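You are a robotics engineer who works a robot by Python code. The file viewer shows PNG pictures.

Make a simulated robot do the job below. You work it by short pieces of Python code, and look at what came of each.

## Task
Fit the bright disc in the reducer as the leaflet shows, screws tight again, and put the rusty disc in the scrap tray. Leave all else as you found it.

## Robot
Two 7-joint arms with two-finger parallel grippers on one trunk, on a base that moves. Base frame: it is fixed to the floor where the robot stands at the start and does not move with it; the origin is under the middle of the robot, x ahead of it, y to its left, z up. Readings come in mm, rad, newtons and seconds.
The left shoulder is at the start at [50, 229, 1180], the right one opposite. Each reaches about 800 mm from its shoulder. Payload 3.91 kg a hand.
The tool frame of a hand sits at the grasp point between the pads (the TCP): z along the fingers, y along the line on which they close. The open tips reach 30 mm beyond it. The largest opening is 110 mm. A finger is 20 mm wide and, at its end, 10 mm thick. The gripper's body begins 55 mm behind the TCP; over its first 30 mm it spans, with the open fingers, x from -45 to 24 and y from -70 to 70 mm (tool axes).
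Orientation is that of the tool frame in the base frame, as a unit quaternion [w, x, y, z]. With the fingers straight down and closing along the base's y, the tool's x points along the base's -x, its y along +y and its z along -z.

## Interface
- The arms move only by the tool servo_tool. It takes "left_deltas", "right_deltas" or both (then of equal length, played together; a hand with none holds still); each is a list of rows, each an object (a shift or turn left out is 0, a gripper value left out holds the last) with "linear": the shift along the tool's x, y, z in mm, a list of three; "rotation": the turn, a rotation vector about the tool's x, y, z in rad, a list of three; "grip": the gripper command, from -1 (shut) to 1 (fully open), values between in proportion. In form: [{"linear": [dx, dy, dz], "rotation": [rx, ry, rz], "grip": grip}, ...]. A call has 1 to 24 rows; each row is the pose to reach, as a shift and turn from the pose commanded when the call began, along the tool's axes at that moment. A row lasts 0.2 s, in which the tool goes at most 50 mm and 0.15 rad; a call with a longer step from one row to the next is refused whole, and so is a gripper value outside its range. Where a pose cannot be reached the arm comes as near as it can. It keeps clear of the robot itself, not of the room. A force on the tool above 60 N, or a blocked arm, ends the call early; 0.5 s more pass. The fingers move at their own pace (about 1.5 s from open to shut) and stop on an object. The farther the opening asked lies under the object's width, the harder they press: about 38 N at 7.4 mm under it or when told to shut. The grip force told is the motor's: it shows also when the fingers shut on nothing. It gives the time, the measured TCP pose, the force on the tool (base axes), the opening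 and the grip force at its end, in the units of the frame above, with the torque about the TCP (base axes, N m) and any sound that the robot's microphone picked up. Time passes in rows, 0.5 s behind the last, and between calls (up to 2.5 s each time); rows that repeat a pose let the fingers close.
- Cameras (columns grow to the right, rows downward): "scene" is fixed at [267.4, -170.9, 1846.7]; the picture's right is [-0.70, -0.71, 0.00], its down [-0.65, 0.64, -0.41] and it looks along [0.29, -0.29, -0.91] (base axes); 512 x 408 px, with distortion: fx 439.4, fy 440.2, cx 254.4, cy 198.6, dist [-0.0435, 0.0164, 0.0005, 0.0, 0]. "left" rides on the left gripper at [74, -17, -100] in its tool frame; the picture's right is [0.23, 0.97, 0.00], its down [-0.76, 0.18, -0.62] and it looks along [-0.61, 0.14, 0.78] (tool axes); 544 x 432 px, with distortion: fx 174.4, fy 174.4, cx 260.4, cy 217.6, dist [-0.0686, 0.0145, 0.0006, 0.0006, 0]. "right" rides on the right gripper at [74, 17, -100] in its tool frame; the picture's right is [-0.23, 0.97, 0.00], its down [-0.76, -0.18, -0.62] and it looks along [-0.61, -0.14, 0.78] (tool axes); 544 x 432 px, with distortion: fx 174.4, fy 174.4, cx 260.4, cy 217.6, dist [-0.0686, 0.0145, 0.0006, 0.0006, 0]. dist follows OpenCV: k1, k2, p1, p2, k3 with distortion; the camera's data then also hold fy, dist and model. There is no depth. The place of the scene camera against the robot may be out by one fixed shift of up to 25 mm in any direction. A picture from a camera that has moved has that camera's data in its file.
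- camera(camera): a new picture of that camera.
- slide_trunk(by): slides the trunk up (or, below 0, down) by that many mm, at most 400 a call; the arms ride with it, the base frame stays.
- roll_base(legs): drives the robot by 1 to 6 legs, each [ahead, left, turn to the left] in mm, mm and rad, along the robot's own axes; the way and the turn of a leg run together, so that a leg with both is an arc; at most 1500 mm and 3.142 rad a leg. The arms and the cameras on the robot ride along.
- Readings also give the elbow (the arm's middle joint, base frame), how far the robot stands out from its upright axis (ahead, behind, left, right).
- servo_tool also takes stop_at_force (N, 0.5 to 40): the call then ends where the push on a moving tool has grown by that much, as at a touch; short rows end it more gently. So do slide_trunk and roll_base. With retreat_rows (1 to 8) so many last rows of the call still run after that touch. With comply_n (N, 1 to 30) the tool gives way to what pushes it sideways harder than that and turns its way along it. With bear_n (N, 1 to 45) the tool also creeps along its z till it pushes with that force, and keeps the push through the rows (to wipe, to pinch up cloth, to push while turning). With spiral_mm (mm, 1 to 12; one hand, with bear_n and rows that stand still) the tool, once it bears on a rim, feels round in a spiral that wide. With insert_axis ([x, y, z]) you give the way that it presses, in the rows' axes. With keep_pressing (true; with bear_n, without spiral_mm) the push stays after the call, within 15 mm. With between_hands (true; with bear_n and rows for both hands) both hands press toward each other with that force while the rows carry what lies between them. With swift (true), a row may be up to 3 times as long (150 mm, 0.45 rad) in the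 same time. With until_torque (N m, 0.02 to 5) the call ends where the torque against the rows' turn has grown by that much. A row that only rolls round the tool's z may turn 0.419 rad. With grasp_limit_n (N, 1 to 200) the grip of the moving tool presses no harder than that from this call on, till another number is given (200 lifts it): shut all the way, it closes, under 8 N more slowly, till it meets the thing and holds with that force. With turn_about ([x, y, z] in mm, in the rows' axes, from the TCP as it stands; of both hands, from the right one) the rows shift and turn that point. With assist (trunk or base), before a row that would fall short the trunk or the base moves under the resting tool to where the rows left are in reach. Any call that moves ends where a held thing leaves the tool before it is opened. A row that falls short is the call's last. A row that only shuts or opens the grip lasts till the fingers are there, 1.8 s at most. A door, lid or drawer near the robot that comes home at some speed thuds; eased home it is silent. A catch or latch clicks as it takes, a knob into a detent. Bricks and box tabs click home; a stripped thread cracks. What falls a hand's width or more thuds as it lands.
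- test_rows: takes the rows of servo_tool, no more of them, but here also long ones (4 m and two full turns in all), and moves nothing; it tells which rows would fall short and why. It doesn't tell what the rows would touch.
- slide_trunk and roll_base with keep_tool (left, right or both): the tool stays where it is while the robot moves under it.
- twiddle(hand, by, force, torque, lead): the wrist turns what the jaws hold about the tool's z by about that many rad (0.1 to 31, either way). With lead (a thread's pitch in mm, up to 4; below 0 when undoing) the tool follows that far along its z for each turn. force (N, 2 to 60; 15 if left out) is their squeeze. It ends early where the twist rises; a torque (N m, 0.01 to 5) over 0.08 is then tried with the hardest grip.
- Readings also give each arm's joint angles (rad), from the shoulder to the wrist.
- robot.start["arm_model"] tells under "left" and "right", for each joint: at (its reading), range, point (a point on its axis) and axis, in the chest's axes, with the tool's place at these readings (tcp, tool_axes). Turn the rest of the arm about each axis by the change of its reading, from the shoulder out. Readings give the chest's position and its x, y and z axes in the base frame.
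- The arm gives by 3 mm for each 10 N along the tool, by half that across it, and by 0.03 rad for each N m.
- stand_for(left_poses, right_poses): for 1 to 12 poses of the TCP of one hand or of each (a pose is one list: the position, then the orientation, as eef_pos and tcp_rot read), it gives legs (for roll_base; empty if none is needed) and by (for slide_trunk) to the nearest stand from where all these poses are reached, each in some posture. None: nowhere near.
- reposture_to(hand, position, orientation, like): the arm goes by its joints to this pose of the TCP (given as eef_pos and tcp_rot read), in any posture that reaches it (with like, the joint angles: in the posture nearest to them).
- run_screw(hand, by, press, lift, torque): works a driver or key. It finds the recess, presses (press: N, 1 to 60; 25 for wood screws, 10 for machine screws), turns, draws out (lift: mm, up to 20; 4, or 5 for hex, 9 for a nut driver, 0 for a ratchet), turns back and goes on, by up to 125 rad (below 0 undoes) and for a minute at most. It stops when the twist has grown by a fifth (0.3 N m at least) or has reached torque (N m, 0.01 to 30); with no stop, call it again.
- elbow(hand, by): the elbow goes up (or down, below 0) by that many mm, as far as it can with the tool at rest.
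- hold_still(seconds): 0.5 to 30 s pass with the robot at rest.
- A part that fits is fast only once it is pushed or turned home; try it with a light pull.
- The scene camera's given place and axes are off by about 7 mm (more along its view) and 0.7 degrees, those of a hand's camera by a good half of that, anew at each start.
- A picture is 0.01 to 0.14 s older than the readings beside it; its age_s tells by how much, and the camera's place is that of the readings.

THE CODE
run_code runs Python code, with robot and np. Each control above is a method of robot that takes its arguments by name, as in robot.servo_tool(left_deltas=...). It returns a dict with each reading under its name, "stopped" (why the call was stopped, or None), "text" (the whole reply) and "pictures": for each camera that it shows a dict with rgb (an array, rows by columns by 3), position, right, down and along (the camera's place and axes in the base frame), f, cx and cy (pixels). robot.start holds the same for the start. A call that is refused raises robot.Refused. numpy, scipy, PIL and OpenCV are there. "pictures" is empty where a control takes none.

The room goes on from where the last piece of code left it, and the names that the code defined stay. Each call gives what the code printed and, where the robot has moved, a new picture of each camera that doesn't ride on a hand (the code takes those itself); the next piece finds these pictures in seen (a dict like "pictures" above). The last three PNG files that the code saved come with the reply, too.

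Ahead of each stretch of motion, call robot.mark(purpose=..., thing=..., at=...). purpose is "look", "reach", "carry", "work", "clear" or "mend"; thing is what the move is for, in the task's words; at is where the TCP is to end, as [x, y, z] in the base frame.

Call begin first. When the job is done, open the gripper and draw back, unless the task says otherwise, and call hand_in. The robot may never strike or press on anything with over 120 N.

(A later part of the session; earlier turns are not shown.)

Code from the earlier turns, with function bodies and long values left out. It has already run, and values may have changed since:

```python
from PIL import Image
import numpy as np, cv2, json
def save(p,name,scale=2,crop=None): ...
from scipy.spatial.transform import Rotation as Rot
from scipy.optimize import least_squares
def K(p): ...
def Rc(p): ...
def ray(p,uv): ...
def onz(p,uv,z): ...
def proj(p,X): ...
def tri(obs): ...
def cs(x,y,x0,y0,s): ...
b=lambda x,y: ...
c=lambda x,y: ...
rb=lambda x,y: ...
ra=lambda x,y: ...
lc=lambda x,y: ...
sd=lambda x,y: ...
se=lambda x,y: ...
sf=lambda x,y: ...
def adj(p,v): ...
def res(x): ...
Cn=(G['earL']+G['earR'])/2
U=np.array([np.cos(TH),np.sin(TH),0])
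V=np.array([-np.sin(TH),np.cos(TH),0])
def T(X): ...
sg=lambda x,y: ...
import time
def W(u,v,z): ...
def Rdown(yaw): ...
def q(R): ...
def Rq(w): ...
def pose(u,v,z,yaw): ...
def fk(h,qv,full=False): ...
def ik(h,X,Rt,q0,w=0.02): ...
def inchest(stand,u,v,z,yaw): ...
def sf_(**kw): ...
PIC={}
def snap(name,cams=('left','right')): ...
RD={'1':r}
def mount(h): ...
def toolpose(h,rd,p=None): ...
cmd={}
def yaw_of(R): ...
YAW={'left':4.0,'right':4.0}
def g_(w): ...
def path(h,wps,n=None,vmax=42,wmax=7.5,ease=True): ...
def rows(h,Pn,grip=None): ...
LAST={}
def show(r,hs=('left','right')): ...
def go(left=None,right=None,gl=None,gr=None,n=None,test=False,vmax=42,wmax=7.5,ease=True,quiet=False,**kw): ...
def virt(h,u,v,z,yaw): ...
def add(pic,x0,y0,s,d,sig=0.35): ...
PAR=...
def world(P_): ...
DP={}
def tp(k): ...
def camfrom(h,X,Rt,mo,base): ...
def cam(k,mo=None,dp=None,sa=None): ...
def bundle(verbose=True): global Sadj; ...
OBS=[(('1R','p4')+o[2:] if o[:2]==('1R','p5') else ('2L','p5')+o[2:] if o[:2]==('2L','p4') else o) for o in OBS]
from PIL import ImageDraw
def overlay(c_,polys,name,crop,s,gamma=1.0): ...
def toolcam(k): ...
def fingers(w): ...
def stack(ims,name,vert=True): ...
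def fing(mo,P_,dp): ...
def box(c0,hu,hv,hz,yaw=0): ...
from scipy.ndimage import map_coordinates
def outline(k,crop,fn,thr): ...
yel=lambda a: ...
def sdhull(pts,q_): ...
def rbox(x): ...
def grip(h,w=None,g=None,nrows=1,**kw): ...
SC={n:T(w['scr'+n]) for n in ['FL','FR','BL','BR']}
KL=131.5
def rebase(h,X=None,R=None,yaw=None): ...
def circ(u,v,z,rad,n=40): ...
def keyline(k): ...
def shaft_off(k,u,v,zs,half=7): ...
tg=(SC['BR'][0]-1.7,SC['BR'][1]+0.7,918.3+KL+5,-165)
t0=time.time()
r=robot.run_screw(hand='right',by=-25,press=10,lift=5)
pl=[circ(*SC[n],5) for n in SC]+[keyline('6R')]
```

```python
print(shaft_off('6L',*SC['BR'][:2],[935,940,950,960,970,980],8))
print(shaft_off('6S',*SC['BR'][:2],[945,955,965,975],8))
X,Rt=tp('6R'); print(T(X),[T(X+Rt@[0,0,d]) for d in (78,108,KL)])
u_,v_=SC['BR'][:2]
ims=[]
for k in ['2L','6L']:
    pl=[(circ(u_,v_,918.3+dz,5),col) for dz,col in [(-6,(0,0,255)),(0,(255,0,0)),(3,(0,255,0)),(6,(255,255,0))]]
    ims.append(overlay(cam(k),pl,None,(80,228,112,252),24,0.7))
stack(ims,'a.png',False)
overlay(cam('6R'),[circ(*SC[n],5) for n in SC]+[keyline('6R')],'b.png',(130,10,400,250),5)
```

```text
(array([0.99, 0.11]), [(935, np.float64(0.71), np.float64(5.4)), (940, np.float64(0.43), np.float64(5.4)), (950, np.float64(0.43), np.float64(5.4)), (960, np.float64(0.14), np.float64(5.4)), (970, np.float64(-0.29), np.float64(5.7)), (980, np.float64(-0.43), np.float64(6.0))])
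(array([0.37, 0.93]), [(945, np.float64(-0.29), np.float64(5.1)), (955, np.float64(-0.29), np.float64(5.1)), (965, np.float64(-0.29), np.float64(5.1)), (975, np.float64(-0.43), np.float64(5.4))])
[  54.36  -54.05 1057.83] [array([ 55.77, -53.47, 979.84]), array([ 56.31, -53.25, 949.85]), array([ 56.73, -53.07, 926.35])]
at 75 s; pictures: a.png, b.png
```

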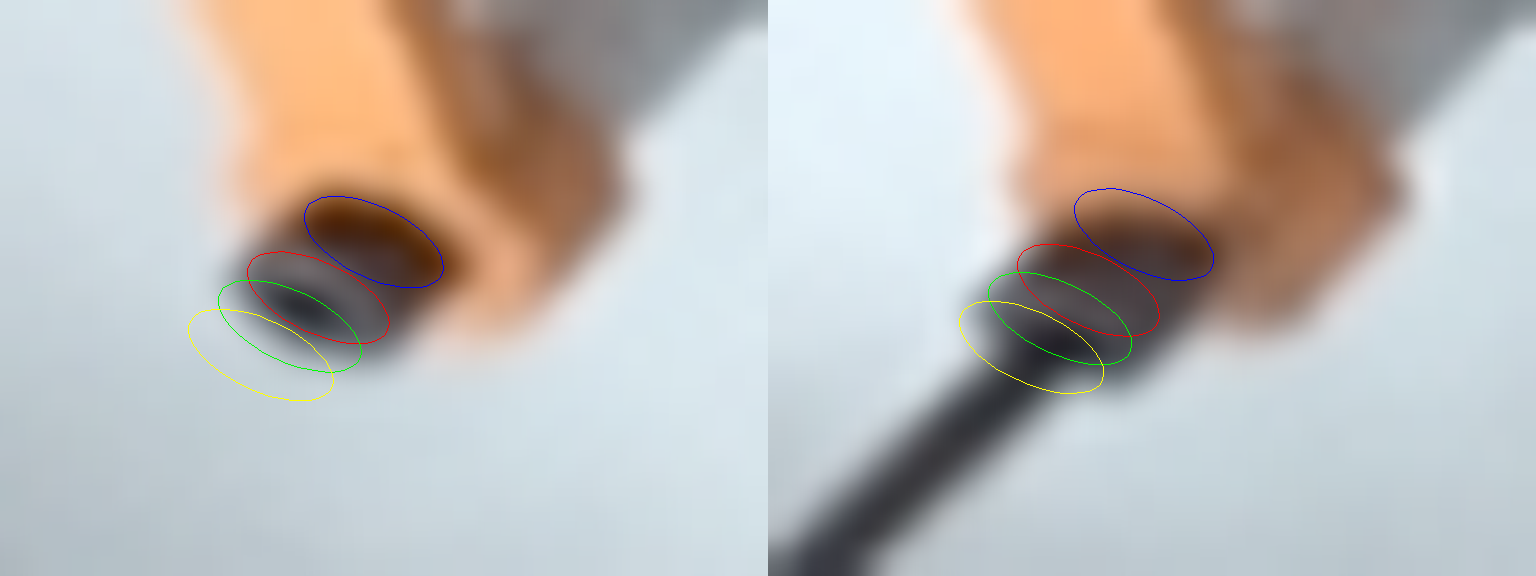

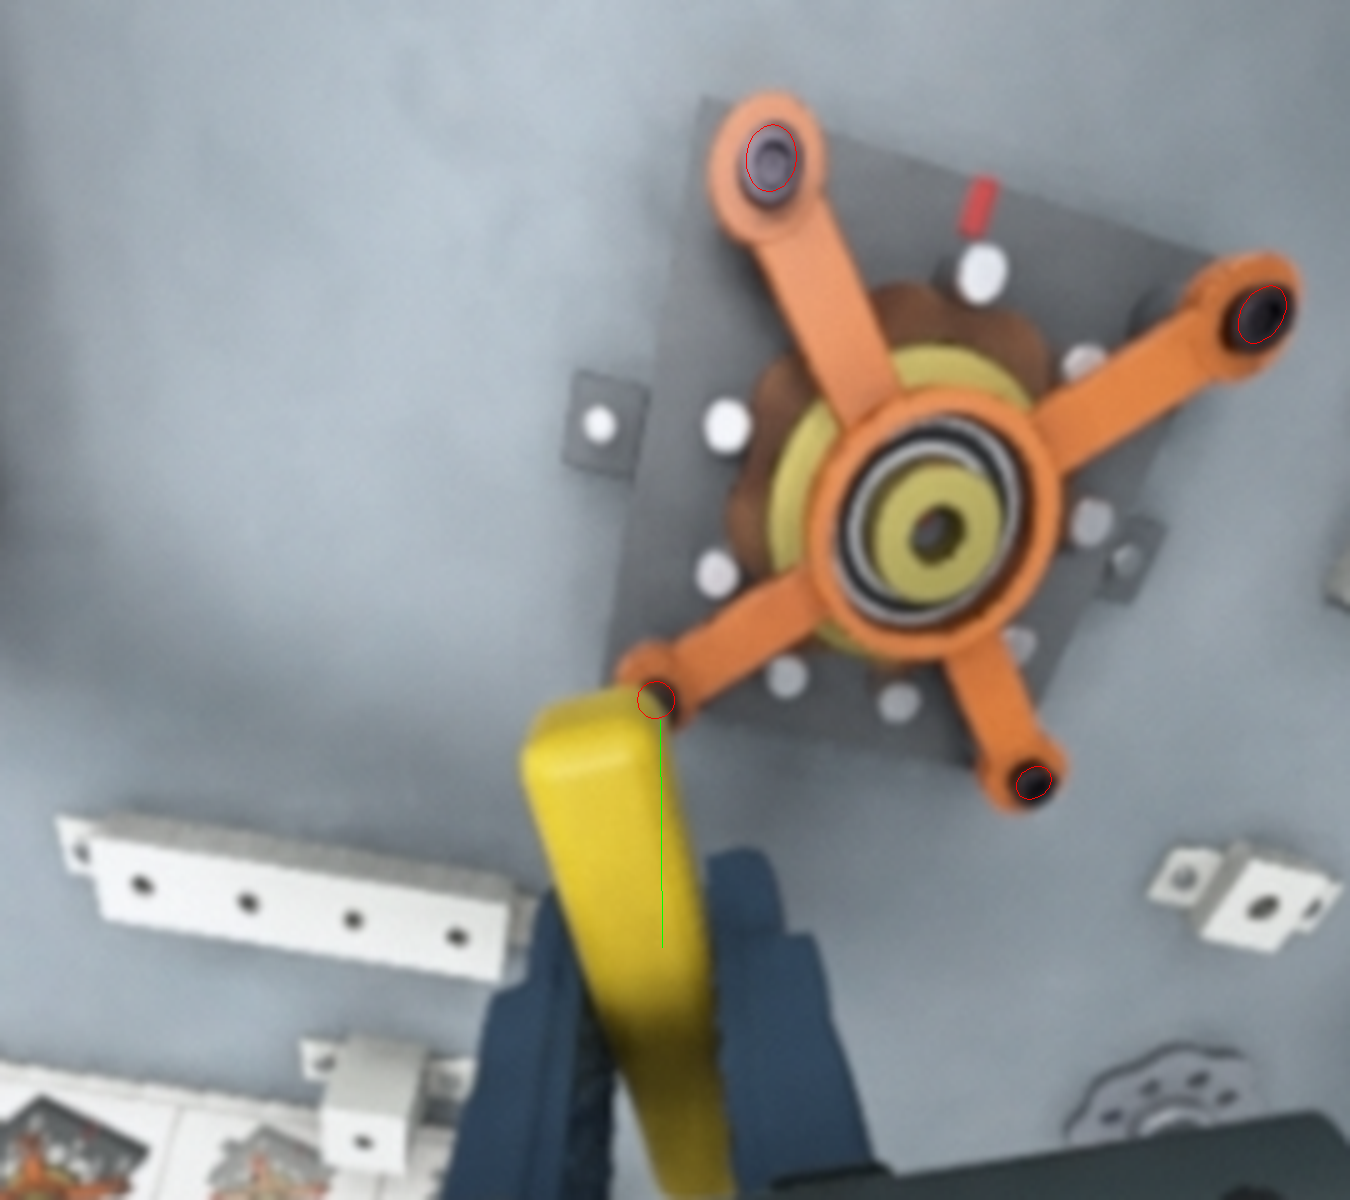

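```python
from scipy import ndimage as ndi
FEAT={**{'p%d'%k:(5.0,1) for k in range(9)},**{'h'+a+b_:(5.7,-1) for a in 'FMB' for b_ in 'RML'},**{'s%d'%k:(3.4,-1) for k in (1,2,3,4)},'blk':(5.5,-1),'hub':(5.2,-1),'khole':(3.4,-1)}
_world=world
PAR.update(kz=897.5)
def world(P_):
    o=_world(P_); o['khole']=W(P_['ku'],P_['kv'],P_['kz']); return o
def lin(a): return (np.asarray(a,float)/255)
def rect(c_,X,half,step=0.25,col=False):
    g=np.arange(-half,half+1e-6,step); uu,vv=np.meshgrid(g,g,indexing='ij'); Pw=X+uu[...,None]*U+vv[...,None]*V
    uv=proj(c_,Pw.reshape(-1,3)); a=lin(c_['rgb'])
    if col: return np.stack([map_coordinates(a[...,i],uv[:,::-1].T,order=3,mode='nearest').reshape(uu.shape) for i in range(3)],-1),uu,vv
    return map_coordinates(a.mean(2),uv[:,::-1].T,order=3,mode='nearest').reshape(uu.shape),uu,vv
def blob(c_,X,rad,pol):
    uv=proj(c_,X)[0]; H,Wd=c_['rgb'].shape[:2]
    if (X-c_['position'])@c_['along']<20 or not(8<uv[0]<Wd-8 and 8<uv[1]<H-8): return None
    cc=np.zeros(2)
    for it in range(3):
        I,uu,vv=rect(c_,X+cc[0]*U+cc[1]*V,rad*2+1); I=I*pol; rr=np.hypot(uu,vv)
        inn=np.percentile(I[rr<rad*0.7],35); out=np.percentile(I[(rr>rad*1.35)&(rr<rad*1.7)],75)
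        if inn-out<0.1: return None
        lab,n=ndi.label(I>(inn+out)/2); l=lab[len(I)//2,len(I)//2]
        if l==0: return None
        m=ndi.binary_fill_holes(lab==l); cc=cc+[uu[m].mean(),vv[m].mean()]
    ev=np.sqrt(np.linalg.eigvalsh(np.cov(uu[m],vv[m])))*2
    if ev[0]<rad*0.75 or ev[1]>rad*1.3 or ev[1]/ev[0]>1.25 or np.hypot(*cc)>4.5: return None
    return proj(c_,X+cc[0]*U+cc[1]*V)[0],cc,ev
def auto(k,skip=(),verbose=True):
    global OBS
    c_=cam(k); w=world(PAR); got={}
    for n,(rad,pol) in FEAT.items():
        if n in skip: continue
        o=blob(c_,w[n],rad,pol)
        if o: got[n]=o
    OBS=[o for o in OBS if not(o[0]==k and o[1] in got)]+[(k,n,o[0],0.2) for n,o in got.items()]
    if verbose: print(k,{n:o[1].round(1).tolist() for n,o in got.items()})
for k in ['0S','0L','1L','1R','2L','2R','3R','4R','5R','6R']: auto(k)
auto('4S',skip=[n for n in FEAT if n!='khole'])
bundle()
```

```text
0S {'p0': [0.0, -0.2], 'p2': [-0.2, 0.1], 'p3': [-0.1, -0.1], 'p4': [0.0, -0.3], 'p5': [-0.1, -0.2], 'p6': [-0.4, -0.4], 'p7': [-0.4, -0.2], 'hFR': [-0.3, 0.0], 'hFM': [0.0, 0.2], 'hFL': [-0.2, -0.2], 'hMR': [-0.1, -0.3], 'hMM': [-0.2, 0.2], 'hML': [-0.1, -0.0], 'hBR': [0.0, -0.2], 'hBM': [-0.0, 0.0], 'hBL': [-0.2, 0.0], 's1': [-0.3, -0.1], 's2': [-0.1, -0.5], 's3': [-0.1, -0.2], 's4': [0.1, -0.3], 'blk': [-0.0, -0.1], 'hub': [-0.2, -0.2]}
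0L {'p2': [0.3, 0.5], 'hFR': [0.7, 0.2], 'hFL': [0.8, 0.1], 'hML': [0.7, 0.3], 'hBL': [0.6, 0.0], 'hub': [0.2, 0.3]}
1L {'p0': [0.1, 0.2], 'p2': [0.2, 0.2], 'p3': [0.2, 0.4], 'p4': [0.3, 0.1], 'p5': [0.3, 0.1], 'p6': [-0.0, 0.0], 'p7': [0.4, -0.0], 'hFR': [0.2, 0.2], 'hFM': [0.1, 0.2], 'hFL': [0.2, 0.1], 'hMR': [0.0, 0.3], 'hMM': [-0.0, 0.4], 'hML': [0.0, 0.1], 'hBR': [-0.0, 0.3], 'hBM': [-0.1, 0.4], 'hBL': [-0.0, 0.1], 's2': [0.0, -0.1], 's3': [0.1, -0.2], 's4': [-0.0, -0.2], 'blk': [0.4, -0.1]}
1R {'s3': [0.1, 0.0], 's4': [0.4, 0.1], 'blk': [0.4, 0.0], 'hub': [0.1, -0.1]}
2L {'p0': [-0.1, -1.1], 'p2': [0.3, -0.3], 'p3': [-0.0, -0.2], 'p5': [0.8, -0.4], 'hFR': [0.4, -0.1], 'hFM': [0.3, -0.2], 'hMR': [0.3, -0.1], 'hMM': [0.3, -0.2], 'hML': [0.1, -0.3], 'hBR': [0.3, -0.1], 'hBM': [0.1, -0.3], 'hBL': [0.1, -0.3], 'hub': [0.2, -0.3]}
2R {'p4': [0.0, -0.5], 'p5': [-0.1, -0.4], 'p7': [0.0, -0.8], 's1': [0.3, -0.1], 's2': [0.2, -0.1], 's3': [0.3, -0.1]}
3R {'p5': [0.0, -0.3], 's1': [0.5, 0.1], 's2': [0.5, 0.1], 's3': [0.5, 0.1], 's4': [0.5, 0.0]}
4R {'p4': [-0.2, 0.8], 'p5': [-0.4, 0.8], 'p7': [-0.5, 0.6], 's1': [-0.0, 1.1], 's2': [-0.1, 1.1], 's3': [-0.1, 1.3], 's4': [-0.2, 1.2]}
5R {'p2': [-1.7, 1.6], 'p4': [-1.4, 1.3], 'p5': [-1.5, 1.2], 'hFR': [-2.0, 2.2], 'hFM': [-2.1, 2.1], 'hFL': [-2.1, 2.4], 'hMR': [-1.8, 2.0], 'hMM': [-2.0, 1.9], 'hML': [-2.2, 2.1], 'hBR': [-1.9, 2.1], 'hBM': [-1.9, 1.9], 'hBL': [-1.8, 2.1], 's1': [-1.5, 0.9], 's2': [-1.4, 0.9], 's3': [-1.5, 0.9], 's4': [-1.6, 1.0], 'blk': [-1.3, 1.7], 'hub': [-1.6, 1.3]}
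6R {'p0': [0.8, 0.6], 'p2': [0.7, 0.9], 'p4': [1.4, 0.5], 'p5': [1.0, 0.7], 'p6': [0.8, 0.4], 'p7': [1.0, 0.6], 'hFR': [0.3, 0.7], 'hFM': [0.2, 0.7], 'hFL': [0.1, 0.8], 'hMR': [0.3, 1.1], 'hMM': [0.2, 1.0], 'hML': [0.2, 0.9], 'hBR': [0.3, 1.4], 'hBM': [0.3, 1.1], 'hBL': [0.2, 1.1], 's1': [1.5, 0.3], 's2': [1.6, 0.2], 's3': [1.7, 0.2], 's4': [1.4, 0.1], 'blk': [0.8, 1.0], 'hub': [0.9, 0.8]}
4S {'khole': [0.6, -0.1]}
cost 76.75000634772334 485
left [ 1.75 -1.81 -0.35] [-0.24  0.17  0.15] sd [0.36 0.23 0.6 ] [0.06 0.08 0.05]
right [ 1.55 -0.94 -0.7 ] [ 0.12 -0.12 -0.35] sd [0.32 0.17 0.57] [0.03 0.06 0.05]
{'cu': (-1.92, 0.24), 'cv': (1.19, 0.22), 'a': (0.0077, 0.0), 'rp': (52.21, 0.07), 'zp': (891.39, 0.59), 'rs': (55.89, 0.14), 'zs': (918.97, 0.66), 'zh': (926.67, 0.61), 'ze': (853.6, 0.71), 've': (84.31, 0.39), 'hu': (-68.57, 0.37), 'hv': (215.72, 0.31), 'hz': (865.3, 0.61), 'hs': (39.96, 0.05), 'hve': (69.9, 0.34), 'su': (174.31, 0.23), 'sv': (-167.58, 0.25), 'sz': (870.95, 0.64), 'sve': (90.03, 0.39), 'ku': (268.71, 0.57), 'kv': (-136.72, 0.54), 'kve': (29.82, 0.54), 'bu': (96.46, 0.37), 'bv': (201.85, 0.43), 'bz': (865.1, 0.72), 'bve': (29.84, 0.57), 'du': (219.93, 0.68), 'dv': (241.56, 0.58), 'dz': (866.4, 0.9), 'fw': (9.29, 0.12), 'fg': (0.82, 0.16), 'fz': (29.82, 0.39), 'kz': (898.94, 1.4)}
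big [('2R', 'earR', [1.2, -0.9]), ('0L', 'scrFL', [-0.4, 0.9]), ('0L', 'earL', [1.2, -0.3]), ('2L', 'scrFL', [1.0, 0.5]), ('2L', 'earL', [1.3, -0.5])]
{'0L': [-0.14, 0.09, 0.54], '0R': [0.39, 0.37, 0.37], '1L': [0.74, -0.5, -0.01], '1R': [-0.0, -0.03, -0.23], '2L': [-0.13, 0.61, -0.34], '2R': [-0.27, 0.4, 0.27], '3R': [-0.33, 0.27, 0.16], '4R': [-0.18, -0.75, 0.33], '5R': [0.51, -0.83, -0.44], '6R': [-0.41, 0.1, -0.75]}
at 75 s; pictures: none, as the robot has not moved
```

```python
def loc(k,verbose=True,skip=()):
    h=PIC[k]['cam']; w=world(PAR)
    for it in range(2):
        auto(k,skip=skip,verbose=False); os_=[o for o in OBS if o[0]==k]
        if not os_: DP[k]=np.zeros(6); break
        f=lambda d:np.r_[((proj(cam(k,dp=d),[w[o[1]] for o in os_])-np.array([o[2] for o in os_]))/0.2).ravel(),d[:3]/0.6,d[3:]/0.0009]
        s=least_squares(f,np.zeros(6),loss='soft_l1',f_scale=1.5,x_scale=[1,1,1,.002,.002,.002]); DP[k]=s.x
    X,Rt=tpose(k)
    if verbose: print(k,'n',len(os_),'pos',T(X),'dp',DP[k][:3],'yaw %.2f'%yaw_of(Rot.from_matrix(Rt)),'tilt',np.degrees([Rt[:,2]@U,Rt[:,2]@V]))
    return X,Rt
def tpose(k):
    X,Rt=tp(k); d=DP.get(k,np.zeros(6)); return X+d[:3],Rot.from_rotvec(d[3:]).as_matrix()@Rt
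w=world(PAR); SC={n:T(w['scr'+n]) for n in ['FL','FR','BL','BR']}; print(SC)
def keyoff(n_,scr,zs=(945,955,965,975)):
    loc(n_+'L',False); X,Rt=loc(n_+'R'); A=[];bb=[]
    for k in 'LS':
        nrm,o=shaft_off(n_+k,*SC[scr][:2],zs,8); A.append(nrm); bb.append(np.mean([x[1] for x in o]))
    d=np.linalg.solve(A,bb); Xs=W(SC[scr][0]+d[0],SC[scr][1]+d[1],np.mean(zs)); print('shaft-screw',d,'in tool',Rt.T@(Xs-X))
keyoff('5','BR'); keyoff('6','BR')
```

```text
{'FL': array([-58.24,  56.64, 918.97]), 'FR': array([-57.38, -55.13, 918.97]), 'BL': array([ 53.54,  57.5 , 918.97]), 'BR': array([ 54.39, -54.27, 918.97])}
5R n 18 pos [  55.09  -56.05 1055.4 ] dp [ 0.53 -0.88 -0.46] yaw -164.90 tilt [ 0.01 -0.12]
shaft-screw [ 2.45 -0.94] in tool [ 1.95 -0.56 95.39]
6R n 22 pos [  53.93  -54.12 1057.07] dp [-0.42  0.11 -0.76] yaw 24.87 tilt [1.03 0.44]
shaft-screw [-0.55  0.07] in tool [ 2.01  0.02 97.05]
at 75 s; pictures: none, as the robot has not moved
```

```python
KOFF=np.array([2.0,-0.25,KL])
NS=[6]
def look(r,cams=('right','left','scene')):
    NS[0]+=1; n_=str(NS[0]); RD[n_]=r; snap(n_,cams); return n_
def rebase(h,n_,near=None,vis=True):
    k=n_+h[0].upper(); X,Rt=loc(k) if vis else tp(k); R=Rot.from_matrix(Rt); y=yaw_of(R)
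    if near is None:
        q7=RD[n_][h+'_joint angles'][6]; near=(-100-np.degrees(q7)) if h=='right' else (np.degrees(q7)*1-60)
    y+=360*np.round((near-y)/360); cmd[h]=(X,R); YAW[h]=y
def keypose(scr,ztip,yaw):
    p=T(W(*SC[scr][:2],ztip)-Rdown(yaw).apply(KOFF)); return (p[0],p[1],p[2],yaw)
def play(h,Pn,g=None,**kw):
    r=robot.servo_tool(**{h+'_deltas':rows(h,Pn,g)},**kw); LAST['r']=r
    cmd[h]=(W(*Pn[-1][:3]),Rdown(Pn[-1][3])); YAW[h]=Pn[-1][3]; show(r,(h,)); return r
def turnback(scr,ztip,yaw):
    p=keypose(scr,ztip,yaw); y0=YAW['right']; sg_=np.sign(yaw-y0); y1=y0+sg_*min(6,abs(yaw-y0))
    n=max(1,int(np.ceil(abs(yaw-y1)/22)))
    return play('right',[(*p[:3],y) for y in np.linspace(y1,yaw,n+1)])
def headview(n_,scr,name='a.png',ref='2L'):
    u_,v_=SC[scr][:2]; ims=[]
    for k in [ref,n_+'L']:
        c_=cam(k); uv=proj(c_,W(u_,v_,921))[0].round().astype(int)
        pl=[(circ(u_,v_,919+dz,5),col) for dz,col in [(0,(255,0,0)),(4,(0,255,0)),(8,(255,255,0))]]
        ims.append(overlay(c_,pl,None,(uv[0]-18,uv[1]-14,uv[0]+18,uv[1]+14),20,0.7))
    stack(ims,name,False)
def runs(by,press=10,**kw):
    r=robot.run_screw(hand='right',by=by,press=press,lift=5,**kw); LAST['r']=r
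    print([l for l in r['text'].split('\n') if l.split(':')[0] not in robot.start]); show(r,('right',))
    n_=look(r); loc(n_+'L',False); rebase('right',n_); X,R=cmd['right']; print('tip',T(X+R.apply(KOFF)),'yaw',YAW['right']); return n_
rebase('right','6')
r=turnback('BR',919+2.6+5,-155)
n_=runs(-25); headview(n_,'BR')
```

```text
6R n 22 pos [  53.93  -54.12 1057.07] dp [-0.42  0.11 -0.76] yaw 24.87 tilt [1.03 0.44]
right: pos [  52.6   -56.29 1057.8 ] cmd [  52.69  -55.34 1058.1 ] yaw -155.0 tilt [-0.41  0.07] F [-0.92  0.36 -0.8 ] M [0.   0.   0.01] w 17.1 gf 38.3 q [ 1.68  0.6  -1.46  1.93 -1.41  1.7   0.97]
t 77.1 stopped None chest z 1172.9 {"right joints allow a turn about the tool's z of": [2.094, -3.84]}
['turned: -6.301']
right: pos [  53.47  -54.28 1058.2 ] cmd [  52.69  -55.34 1058.1 ] yaw 36.7 tilt [1.03 0.73] F [ 1.09 -0.51 -0.3 ] M [-0.04  0.01 -0.01] w 17.1 gf 38.3 q [ 1.57  0.59 -1.31  1.94 -1.49  1.8  -2.35]
t 134.5 stopped None chest z 1170.4 {'turned': -6.301}
7R n 21 pos [  53.01  -55.13 1058.37] dp [-1.1  -0.36 -0.12] yaw 36.68 tilt [0.99 0.7 ]
tip [ 53.82 -54.92 926.85] yaw 36.6787462241624
at 135 s; pictures: scene, a.png
```

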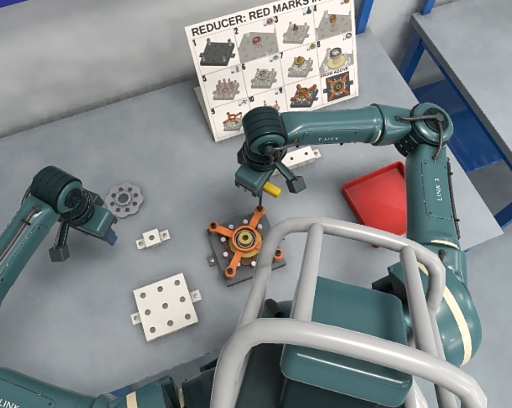

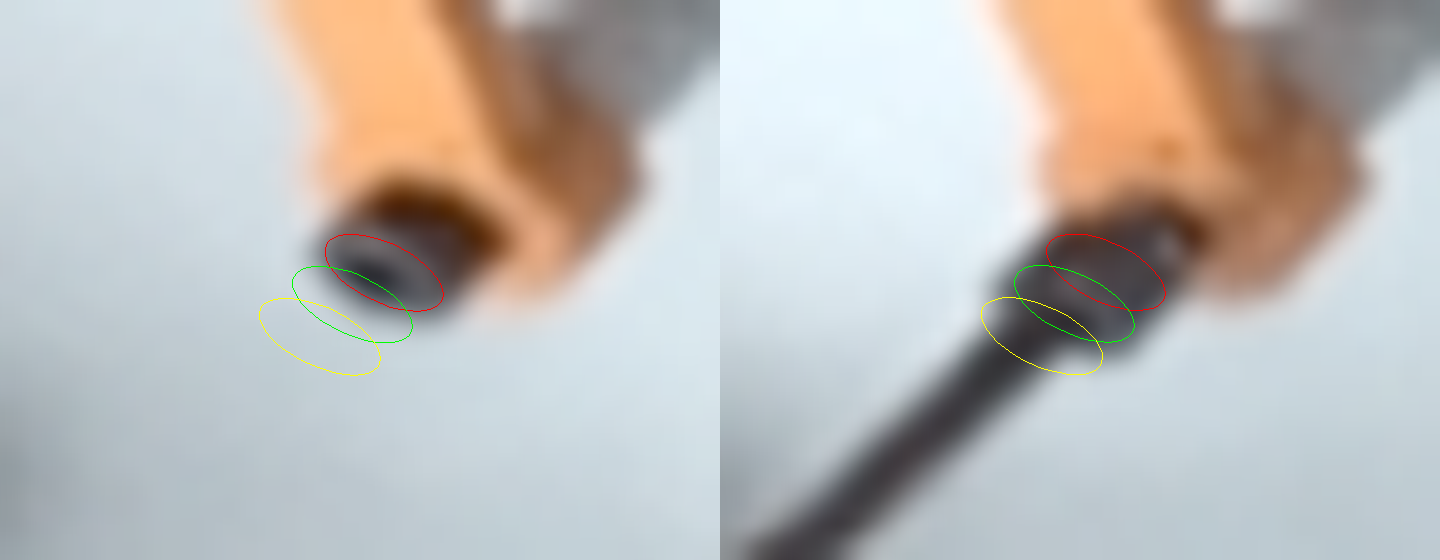

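```python
def toscrew(scr,ztip,yaw,lift=4,test=False,via=None):
    p=keypose(scr,ztip,yaw); c0=np.r_[T(cmd['right'][0]),YAW['right']]; p=np.array(p)
    zt=max(c0[2],p[2])+lift
    a=c0+(p-c0)*0.15; a[2]=zt; b_=c0+(p-c0)*0.85; b_[2]=zt
    return go(right=[tuple(a)]+([via] if via else [])+[tuple(b_),tuple(p)],wmax=8.2,test=test)
robot.mark(purpose='carry',thing='hex key to the back left screw',at=[float(a) for a in W(*keypose('BL',924,-70)[:3])])
r=toscrew('BL',924,-70)
n_=look(r); keyoff(n_,'BL')
```

```text
right: pos [  54.7    56.51 1056.  ] cmd [  54.46   55.71 1055.5 ] yaw -70.2 tilt [-0.26 -0.01] F [-0.02 -0.45 -0.6 ] M [ 0.02 -0.    0.01] w 17.1 gf 37.8 q [ 1.73  0.24 -1.5   1.67 -1.41  1.66 -0.41]
t 138.0 stopped None chest z 1168.1 {"right joints allow a turn about the tool's z of": [3.491, -2.443]}
8R n 8 pos [  55.96   57.18 1055.62] dp [ 0.56 -0.03 -0.07] yaw -70.13 tilt [-0.19 -0.04]
shaft-screw [1.44 1.62] in tool [ 2.1   0.06 95.62]
at 138 s; pictures: scene
```

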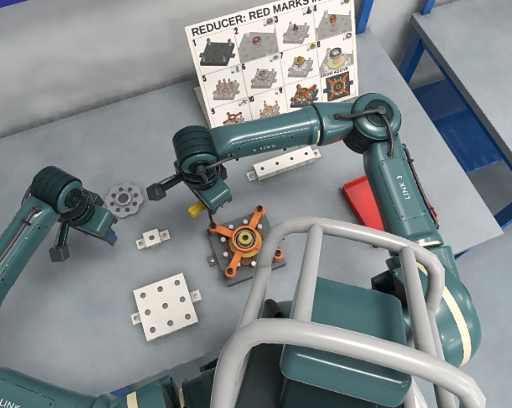

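```python
def trim(n_,scr,ztip,yaw,tol=1.2):
    X,Rt=tpose(n_+'R'); e=W(*SC[scr][:2],ztip)-(X+Rt@KOFF); print('tip error',T(e+Cn))
    if np.hypot(*e[:2])>tol:
        r=robot.servo_tool(right_deltas=[dict(linear=[float(a) for a in Rt.T@np.array([e[0],e[1],-1.0])])])
robot.mark(purpose='work',thing='back left screw: loosen',at=[float(a) for a in W(*keypose('BL',916,-70)[:3])])
trim(n_,'BL',924,-70)
n_=runs(-2.0); headview(n_,'BL')
```

```text
tip error [-1.07 -1.39 -0.12]
['turned: -1.972']
right: pos [  53.71   58.05 1047.9 ] cmd [  54.46   55.71 1055.5 ] yaw -99.1 tilt [-0.27 -1.1 ] F [-0.9   0.81 -1.5 ] M [ 0.05  0.   -0.02] w 17.1 gf 37.9 q [ 1.73  0.23 -1.54  1.67 -1.4   1.64  0.1 ]
t 163.6 stopped None chest z 1169.5 {'turned': -1.972}
9R n 14 pos [  54.25   58.13 1048.85] dp [0.5  0.15 0.53] yaw -99.19 tilt [-0.25 -1.06]
tip [ 53.75  57.71 917.34] yaw -99.18662464652058
at 164 s; pictures: scene, a.png
```

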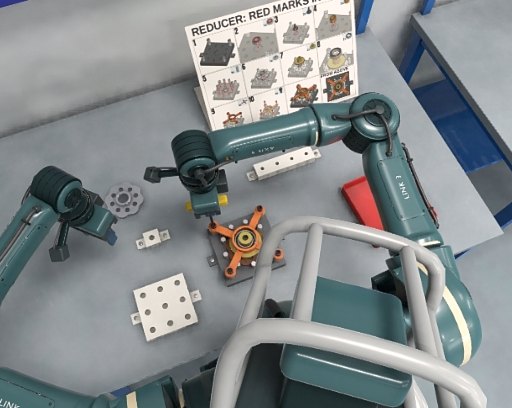

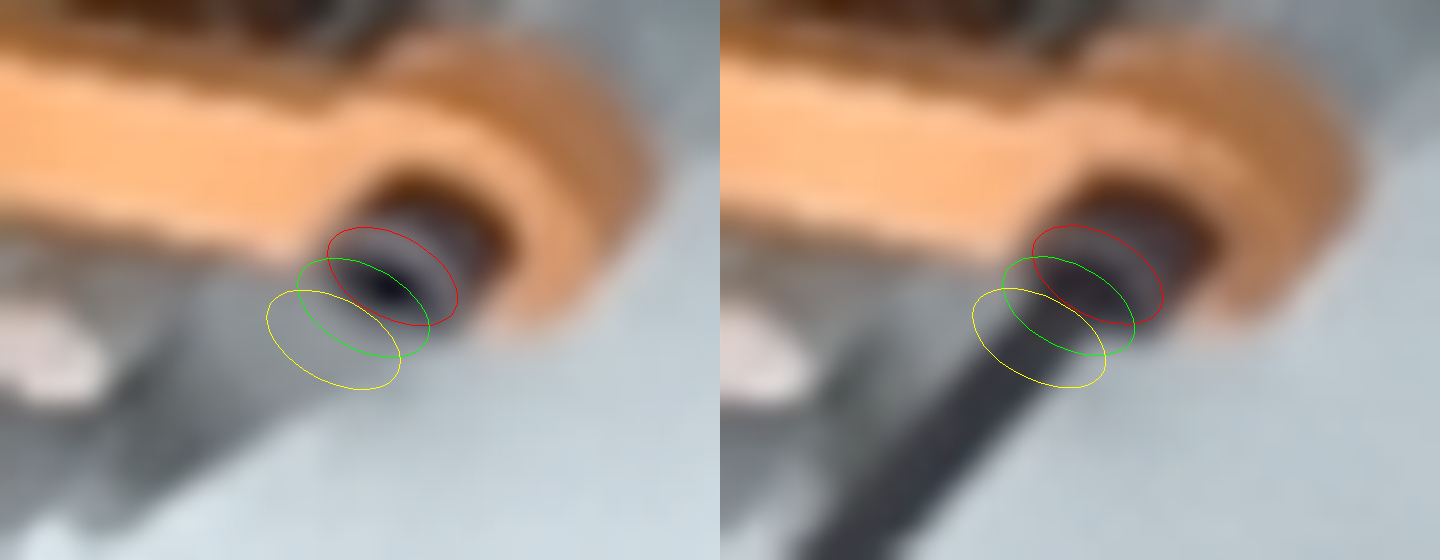

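```python
def nextscrew(scr,ztip,yaw,up=10,test=False):
    p=np.array(keypose(scr,ztip,yaw)); X,R=cmd['right']; c0=np.r_[T(X),YAW['right']]
    # first rows: straight back along the key, keeping the lean
    zt=max(c0[2]+up+2,p[2]+3); a=np.r_[T(X-R.apply([0,0,up])),c0[3]]
    old=cmd['right']; cmd['right']=(W(*a[:3]),R)
    m1=a+(p-a)*0.15; m1[2]=zt; m2=a+(p-a)*0.85; m2[2]=zt
    Pn=path('right',[tuple(m1),tuple(m2),tuple(p)],wmax=8.2); cmd['right']=old
    rw=[dict(linear=[0,0,-up*0.5]),dict(linear=[0,0,-float(up)]),dict(linear=[0,0,-float(up)-0.5])]+rows('right',Pn)
    if test: print(len(rw),robot.test_rows(right_deltas=rw)['text']); return
    r=robot.servo_tool(right_deltas=rw); LAST['r']=r; cmd['right']=(W(*p[:3]),Rdown(yaw)); YAW['right']=yaw; show(r,('right',)); return r
nextscrew('FL',924.5,-185,test=True)
robot.mark(purpose='carry',thing='hex key to the front left screw',at=[float(a) for a in W(*keypose('FL',924.5,-185)[:3])])
r=nextscrew('FL',924.5,-185)
n_=look(r); X,Rt=loc(n_+'R'); print(T(X+Rt@KOFF),SC['FL'])
```

```text
15 every row is in reach
right: pos [ -61.53   55.71 1056.8 ] cmd [ -60.25   56.57 1056.  ] yaw 175.3 tilt [ 0.13 -0.09] F [ 0.77  0.23 -0.4 ] M [ 0.   -0.01  0.01] w 17.1 gf 38.1 q [ 1.77  0.22 -1.48  2.04 -1.34  1.61  1.98]
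t 166.9 stopped None chest z 1170.2 {"right joints allow a turn about the tool's z of": [1.047, -4.887]}
10R n 17 pos [ -60.06   55.47 1055.91] dp [ 1.42 -0.41 -0.05] yaw 175.74 tilt [ 0.13 -0.12]
[-57.76  55.29 924.41] [-58.24  56.64 918.97]
at 167 s; pictures: scene
```

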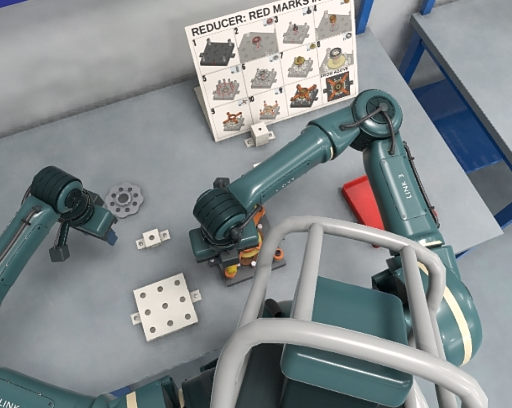

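```python
robot.mark(purpose='work',thing='front left screw: loosen',at=[float(a) for a in W(*keypose('FL',916,-185)[:3])])
trim(n_,'FL',924.5,-185,tol=1.6)
n_=runs(-2.0); headview(n_,'FL')
nextscrew('FR',924.5,-185,test=True)
```

```text
tip error [-0.47  1.36  0.09]
['left_mean force: [0.03, -0.01, 0.02]', 'right_mean force: [-0.06, -0.09, 3.14]', 'turned: 0.0']
right: pos [ -59.28   55.05 1052.4 ] cmd [ -60.25   56.57 1056.  ] yaw -169.3 tilt [-1.32  0.79] F [ 0.06  0.35 -0.3 ] M [-0.01 -0.    0.  ] w 17.1 gf 37.7 q [ 1.89  0.25 -1.6   2.04 -1.26  1.46  1.65]
t 229.8 stopped the bit has found no recess chest z 1169.6 {'left_mean force': [0.03, -0.01, 0.02], 'right_mean force': [-0.06, -0.09, 3.14], 'turned': 0.0}
11R n 15 pos [ -58.75   54.59 1051.81] dp [ 0.4  -0.7  -0.52] yaw -169.37 tilt [-1.31  0.82]
tip [-59.83  57.09 920.32] yaw -169.36730639014112
6 every row is in reach
at 230 s; pictures: scene, a.png
```

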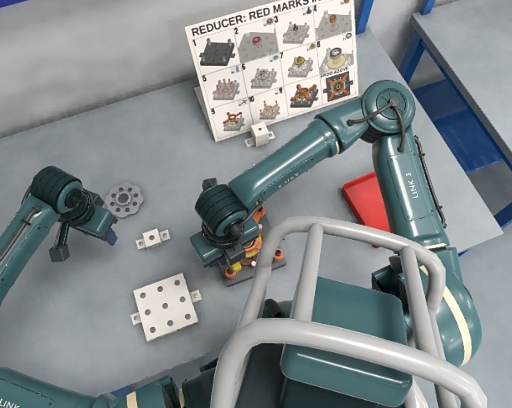

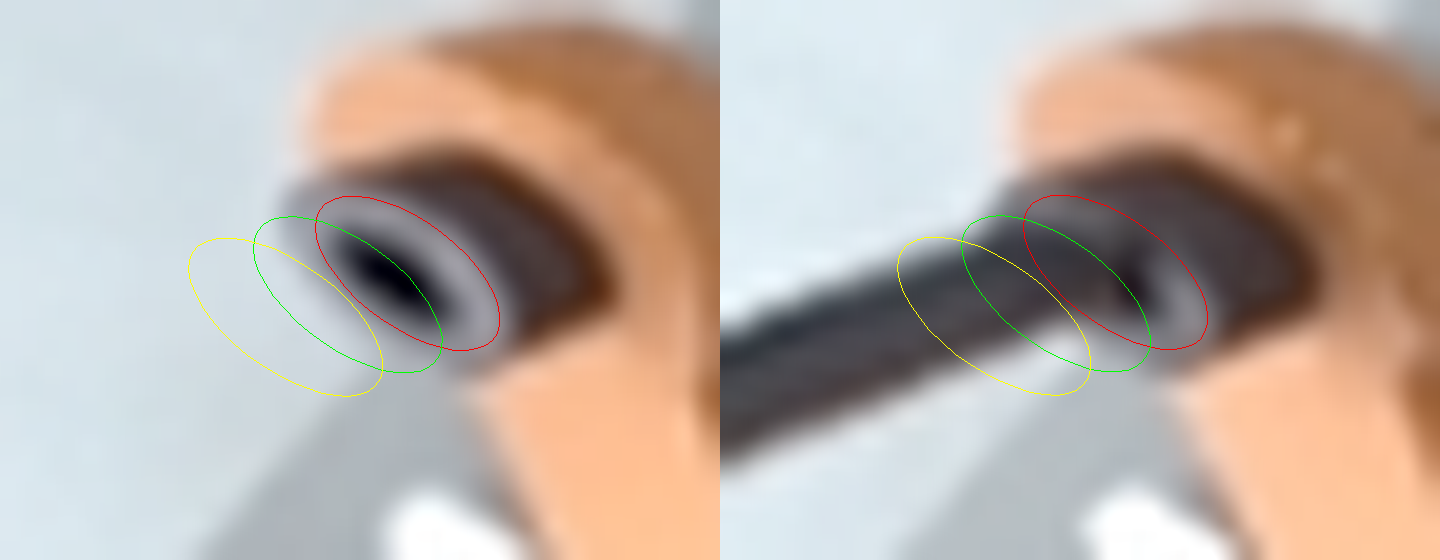

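```python
keyoff('10','FL',zs=(930,940,950)); keyoff('11','FL',zs=(930,940,950))
print(shaft_off('10L',*SC['FL'][:2],[928,940,950,960],8)); print(shaft_off('11L',*SC['FL'][:2],[928,940,950,960],8))
def rectview(k,X,half=9,px=300,gamma=0.55,rads=(5,)):
    I,uu,vv=rect(cam(k),X,half,2*half/(px-1),True); I=np.clip(I,0,1)**gamma
    im=Image.fromarray((I[::-1,::-1]*255).astype(np.uint8)); d=ImageDraw.Draw(im); c0=im.width/2; s=im.width/(2*half)
    for rr in rads: d.ellipse([c0-rr*s,c0-rr*s,c0+rr*s,c0+rr*s],outline=(255,0,0))
    d.line([c0-4,c0,c0+4,c0],fill=(0,255,0)); d.line([c0,c0-4,c0,c0+4],fill=(0,255,0)); d.text((3,3),k,fill=(0,0,255)); return im
def grid(ims,nc,name):
    w_,h_=ims[0].size; o=Image.new('RGB',(w_*nc,h_*((len(ims)+nc-1)//nc)))
    for i,im in enumerate(ims): o.paste(im,(w_*(i%nc),h_*(i//nc)))
    o.save(name)
grid([rectview(k,W(*SC[s_][:2],919.8)) for s_ in ['FL','FR','BL','BR'] for k in ['0S','1L','2L','5R','6R','8R']],6,'a.png')
```

```text
10R n 17 pos [ -60.06   55.47 1055.91] dp [ 1.42 -0.41 -0.05] yaw 175.74 tilt [ 0.13 -0.12]
shaft-screw [2.11 4.27] in tool [  3.26  -5.95 115.9 ]
11R n 15 pos [ -58.75   54.59 1051.81] dp [ 0.4  -0.7  -0.52] yaw -169.37 tilt [-1.31  0.82]
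shaft-screw [-0.87  0.08] in tool [  2.26  -0.11 111.81]
(array([ 0.97, -0.26]), [(928, np.float64(0.86), np.float64(5.7)), (940, np.float64(1.0), np.float64(6.0)), (950, np.float64(1.0), np.float64(6.0)), (960, np.float64(1.0), np.float64(6.0))])
(array([ 0.97, -0.26]), [(928, np.float64(-1.14), np.float64(6.3)), (940, np.float64(-0.86), np.float64(6.3)), (950, np.float64(-0.57), np.float64(6.3)), (960, np.float64(-0.29), np.float64(6.3))])
at 230 s; pictures: a.png
```

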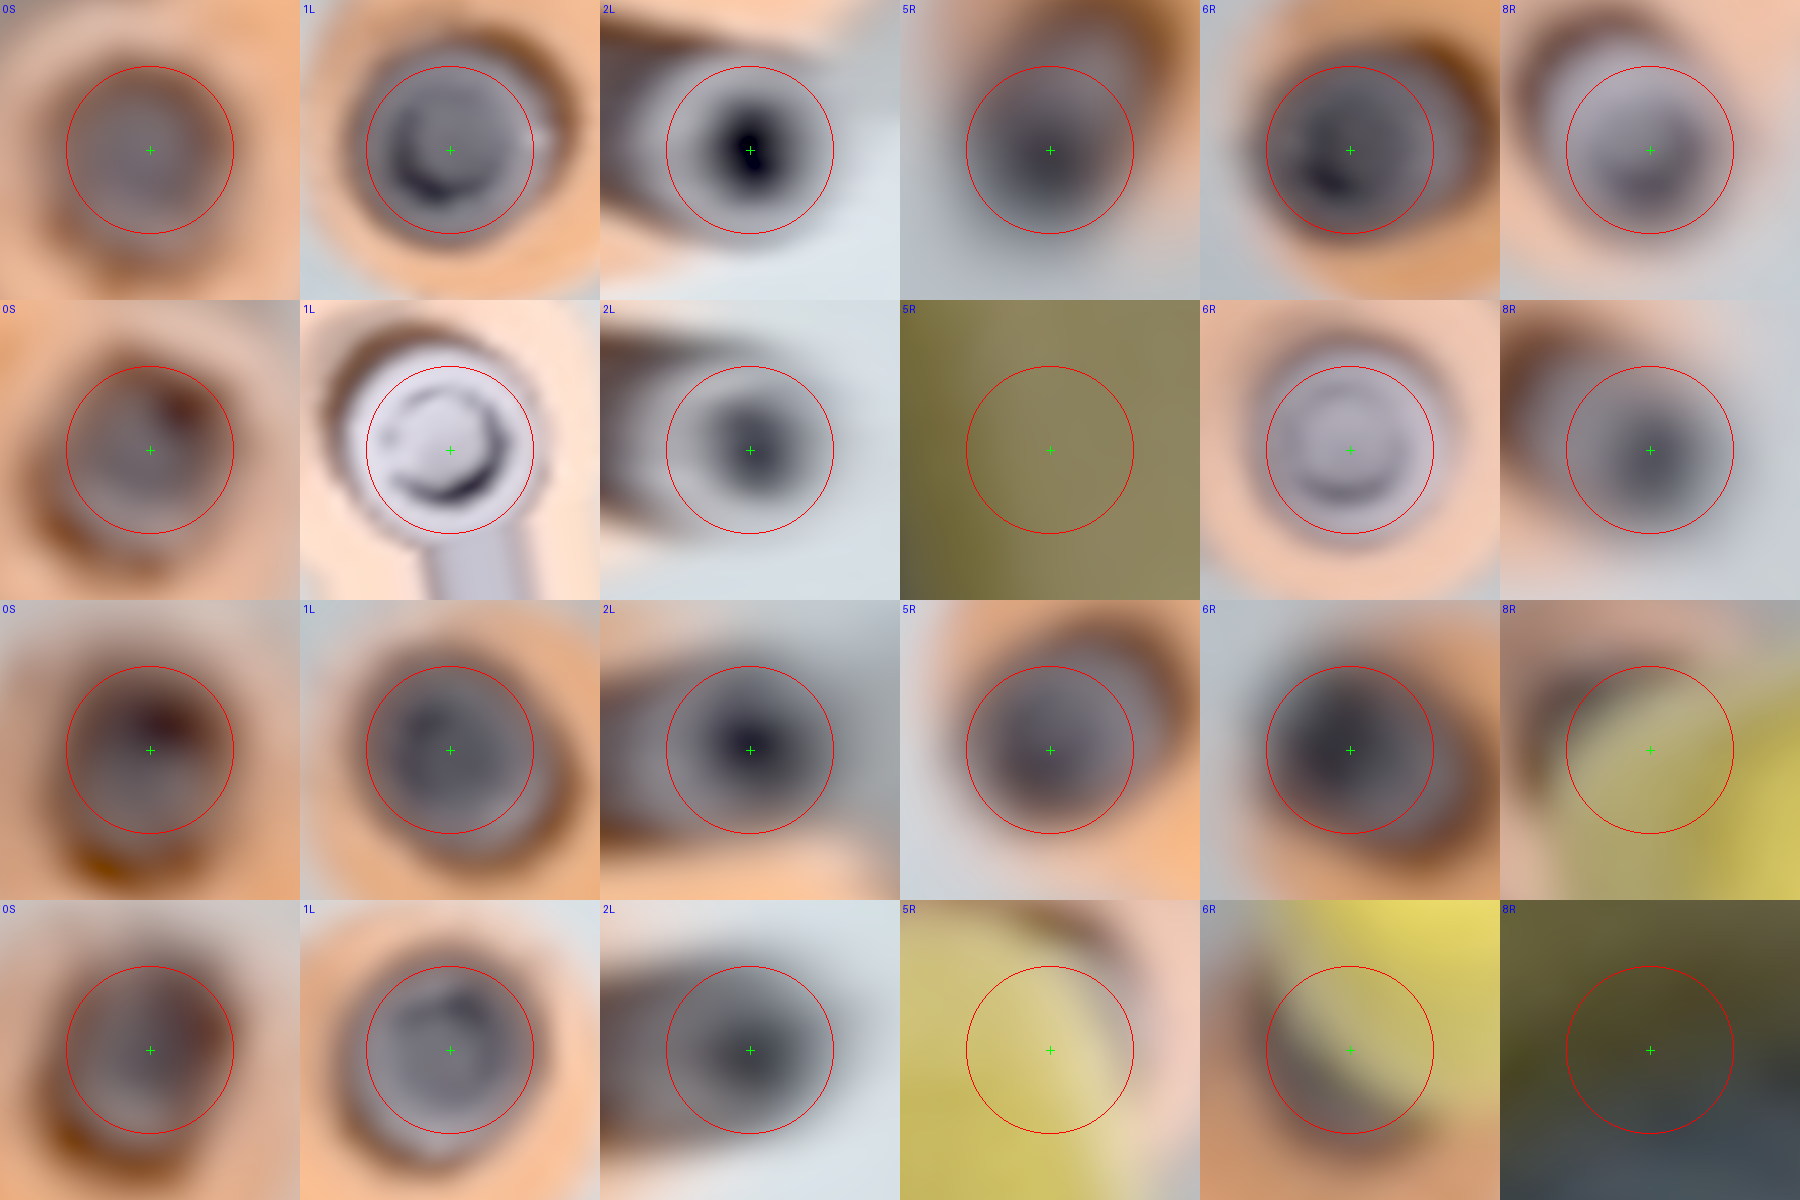

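```python
KOFF=np.array([2.15,-0.15,KL]); ZS=919.8
robot.mark(purpose='mend',thing='front left screw: aim the key again',at=[float(a) for a in W(*keypose('FL',924.5,-135)[:3])])
r=nextscrew('FL',924.5,-135,up=3)
n_=look(r); loc(n_+'L',False); X,Rt=loc(n_+'R'); print(T(X+Rt@KOFF),SC['FL']); print(shaft_off(n_+'L',*SC['FL'][:2],[928,940,950,960],8))
```

```text
right: pos [ -60.85   55.9  1055.4 ] cmd [ -59.65   55.02 1056.  ] yaw -135.0 tilt [0.03 0.16] F [-1.05 -0.34 -0.1 ] M [-0.01 -0.    0.02] w 17.1 gf 37.6 q [ 1.84  0.23 -1.54  2.04 -1.29  1.53  1.09]
t 232.1 stopped None chest z 1169.6 {"right joints allow a turn about the tool's z of": [2.793, -4.014]}
12R n 20 pos [ -59.92   55.56 1056.3 ] dp [ 0.81 -0.39 -0.27] yaw -135.11 tilt [0.04 0.07]
[-58.41  57.36 924.81] [-58.24  56.64 918.97]
(array([ 0.97, -0.26]), [(928, np.float64(-0.14), np.float64(5.4)), (940, np.float64(-0.0), np.float64(5.7)), (950, np.float64(-0.14), np.float64(5.4)), (960, np.float64(-0.0), np.float64(5.7))])
at 232 s; pictures: scene
```

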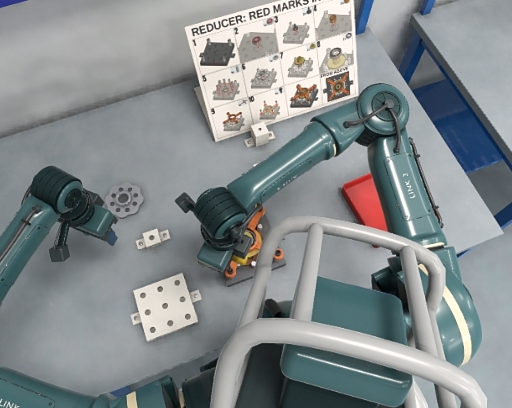

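```python
robot.mark(purpose='work',thing='front left screw: loosen',at=[float(a) for a in W(*keypose('FL',916,-135)[:3])])
n_=runs(-2.0); headview(n_,'FL')
```

```text
['turned: -1.99']
right: pos [ -59.57   57.98 1048.7 ] cmd [ -59.65   55.02 1056.  ] yaw 19.2 tilt [ 1.42 -0.18] F [-0.69  1.34 -1.2 ] M [0.16 0.05 0.  ] w 17.1 gf 37.8 q [ 1.65  0.2  -1.4   2.04 -1.44  1.72 -1.55]
t 247.4 stopped None chest z 1169.6 {'turned': -1.99}
13R n 13 pos [ -59.23   58.14 1049.06] dp [ 0.16 -0.24 -0.55] yaw 19.21 tilt [ 1.47 -0.24]
tip [-57.84  56.73 917.56] yaw 19.208909896263858
at 247 s; pictures: scene, a.png
```

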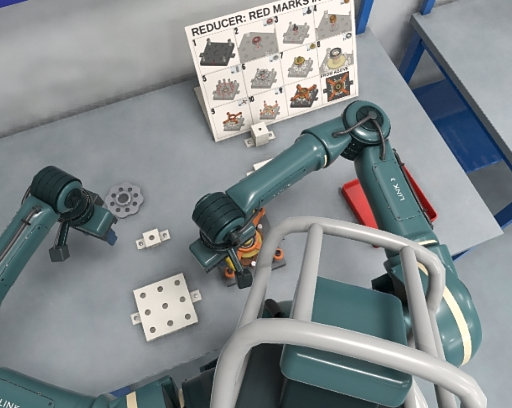

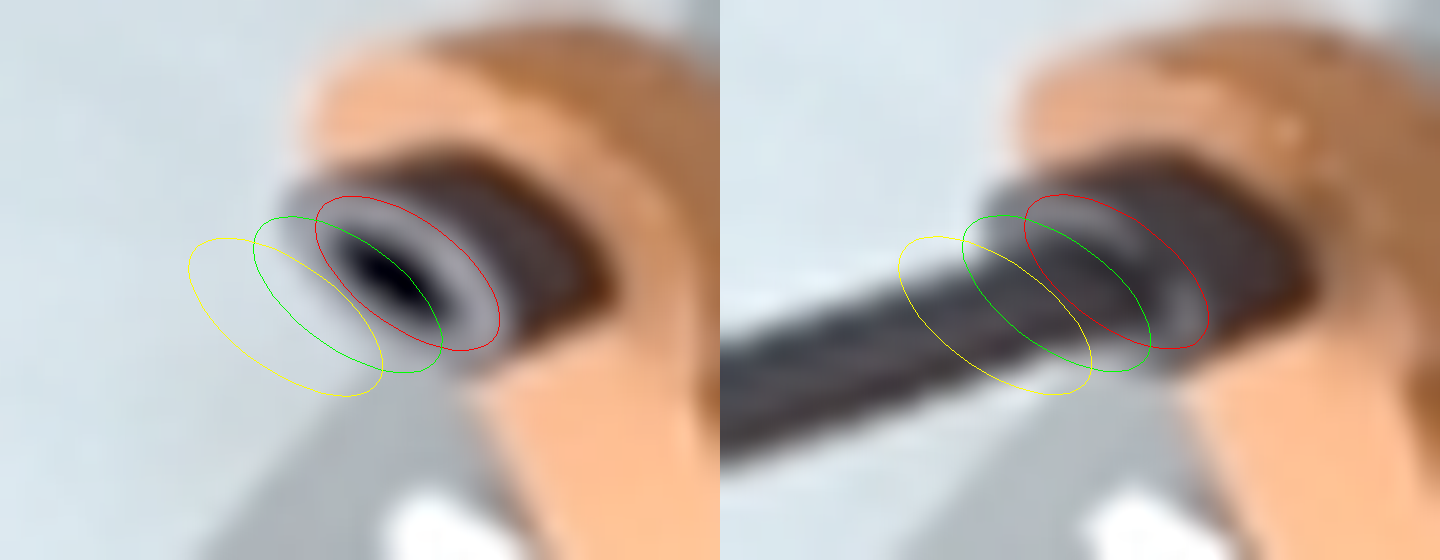

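```python
nextscrew('FR',925.5,-125,test=True)
robot.mark(purpose='carry',thing='hex key to the front right screw',at=[float(a) for a in W(*keypose('FR',925.5,-125)[:3])])
r=nextscrew('FR',925.5,-125,up=8)
n_=look(r); loc(n_+'L',False); X,Rt=loc(n_+'R'); print(T(X+Rt@KOFF),SC['FR']); print(shaft_off(n_+'L',*SC['FR'][:2],[930,940,950,960],8))
```

```text
22 every row is in reach
right: pos [ -58.25  -56.94 1057.  ] cmd [ -58.49  -56.98 1057.  ] yaw -124.9 tilt [-0.02 -0.16] F [ 0.2  0.3 -0.5] M [ 0.01  0.   -0.01] w 17.1 gf 37.4 q [ 1.82  0.63 -1.5   2.3  -1.28  1.6   0.79]
t 252.3 stopped None chest z 1169.0 {"right joints allow a turn about the tool's z of": [2.269, -3.84]}
14R n 14 pos [ -57.2   -57.17 1057.56] dp [ 1.24 -0.06  0.16] yaw -124.88 tilt [ 0.07 -0.08]
[-55.93 -55.51 926.06] [-57.38 -55.13 918.97]
(array([ 0.98, -0.18]), [(930, np.float64(1.71), np.float64(5.7)), (940, np.float64(-5.14), np.float64(5.7)), (950, np.float64(-1.14), np.float64(13.7)), (960, np.float64(-8.0), np.float64(0.0))])
at 252 s; pictures: scene
```

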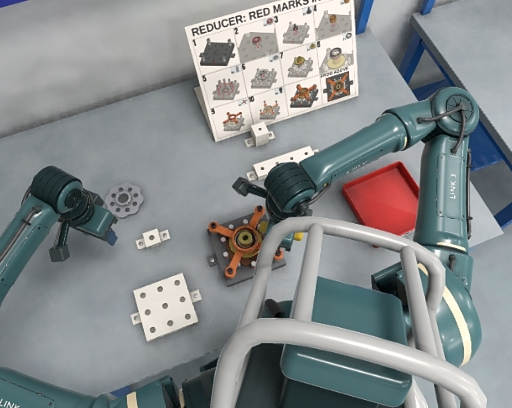

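```python
robot.mark(purpose='work',thing='front right screw: loosen',at=[float(a) for a in W(*keypose('FR',917,-125)[:3])])
trim(n_,'FR',925,-125,tol=0.8)
n_=runs(-2.0); headview(n_,'FR')
```

```text
tip error [-1.45  0.38 -1.06]
['turned: -1.972']
right: pos [ -58.03  -53.91 1048.6 ] cmd [ -58.49  -56.98 1057.  ] yaw 15.7 tilt [ 1.38 -0.12] F [-0.6  -0.37 -1.8 ] M [ 0.01  0.04 -0.02] w 17.1 gf 38.6 q [ 1.59  0.59 -1.31  2.32 -1.4   1.76 -1.6 ]
t 273.9 stopped None chest z 1169.0 {'turned': -1.972}
15R n 14 pos [ -58.18  -54.19 1048.51] dp [-0.25 -0.16 -0.48] yaw 15.68 tilt [ 1.34 -0.07]
tip [-57.14 -55.08 917.  ] yaw 15.683710144239127
at 274 s; pictures: scene, a.png
```

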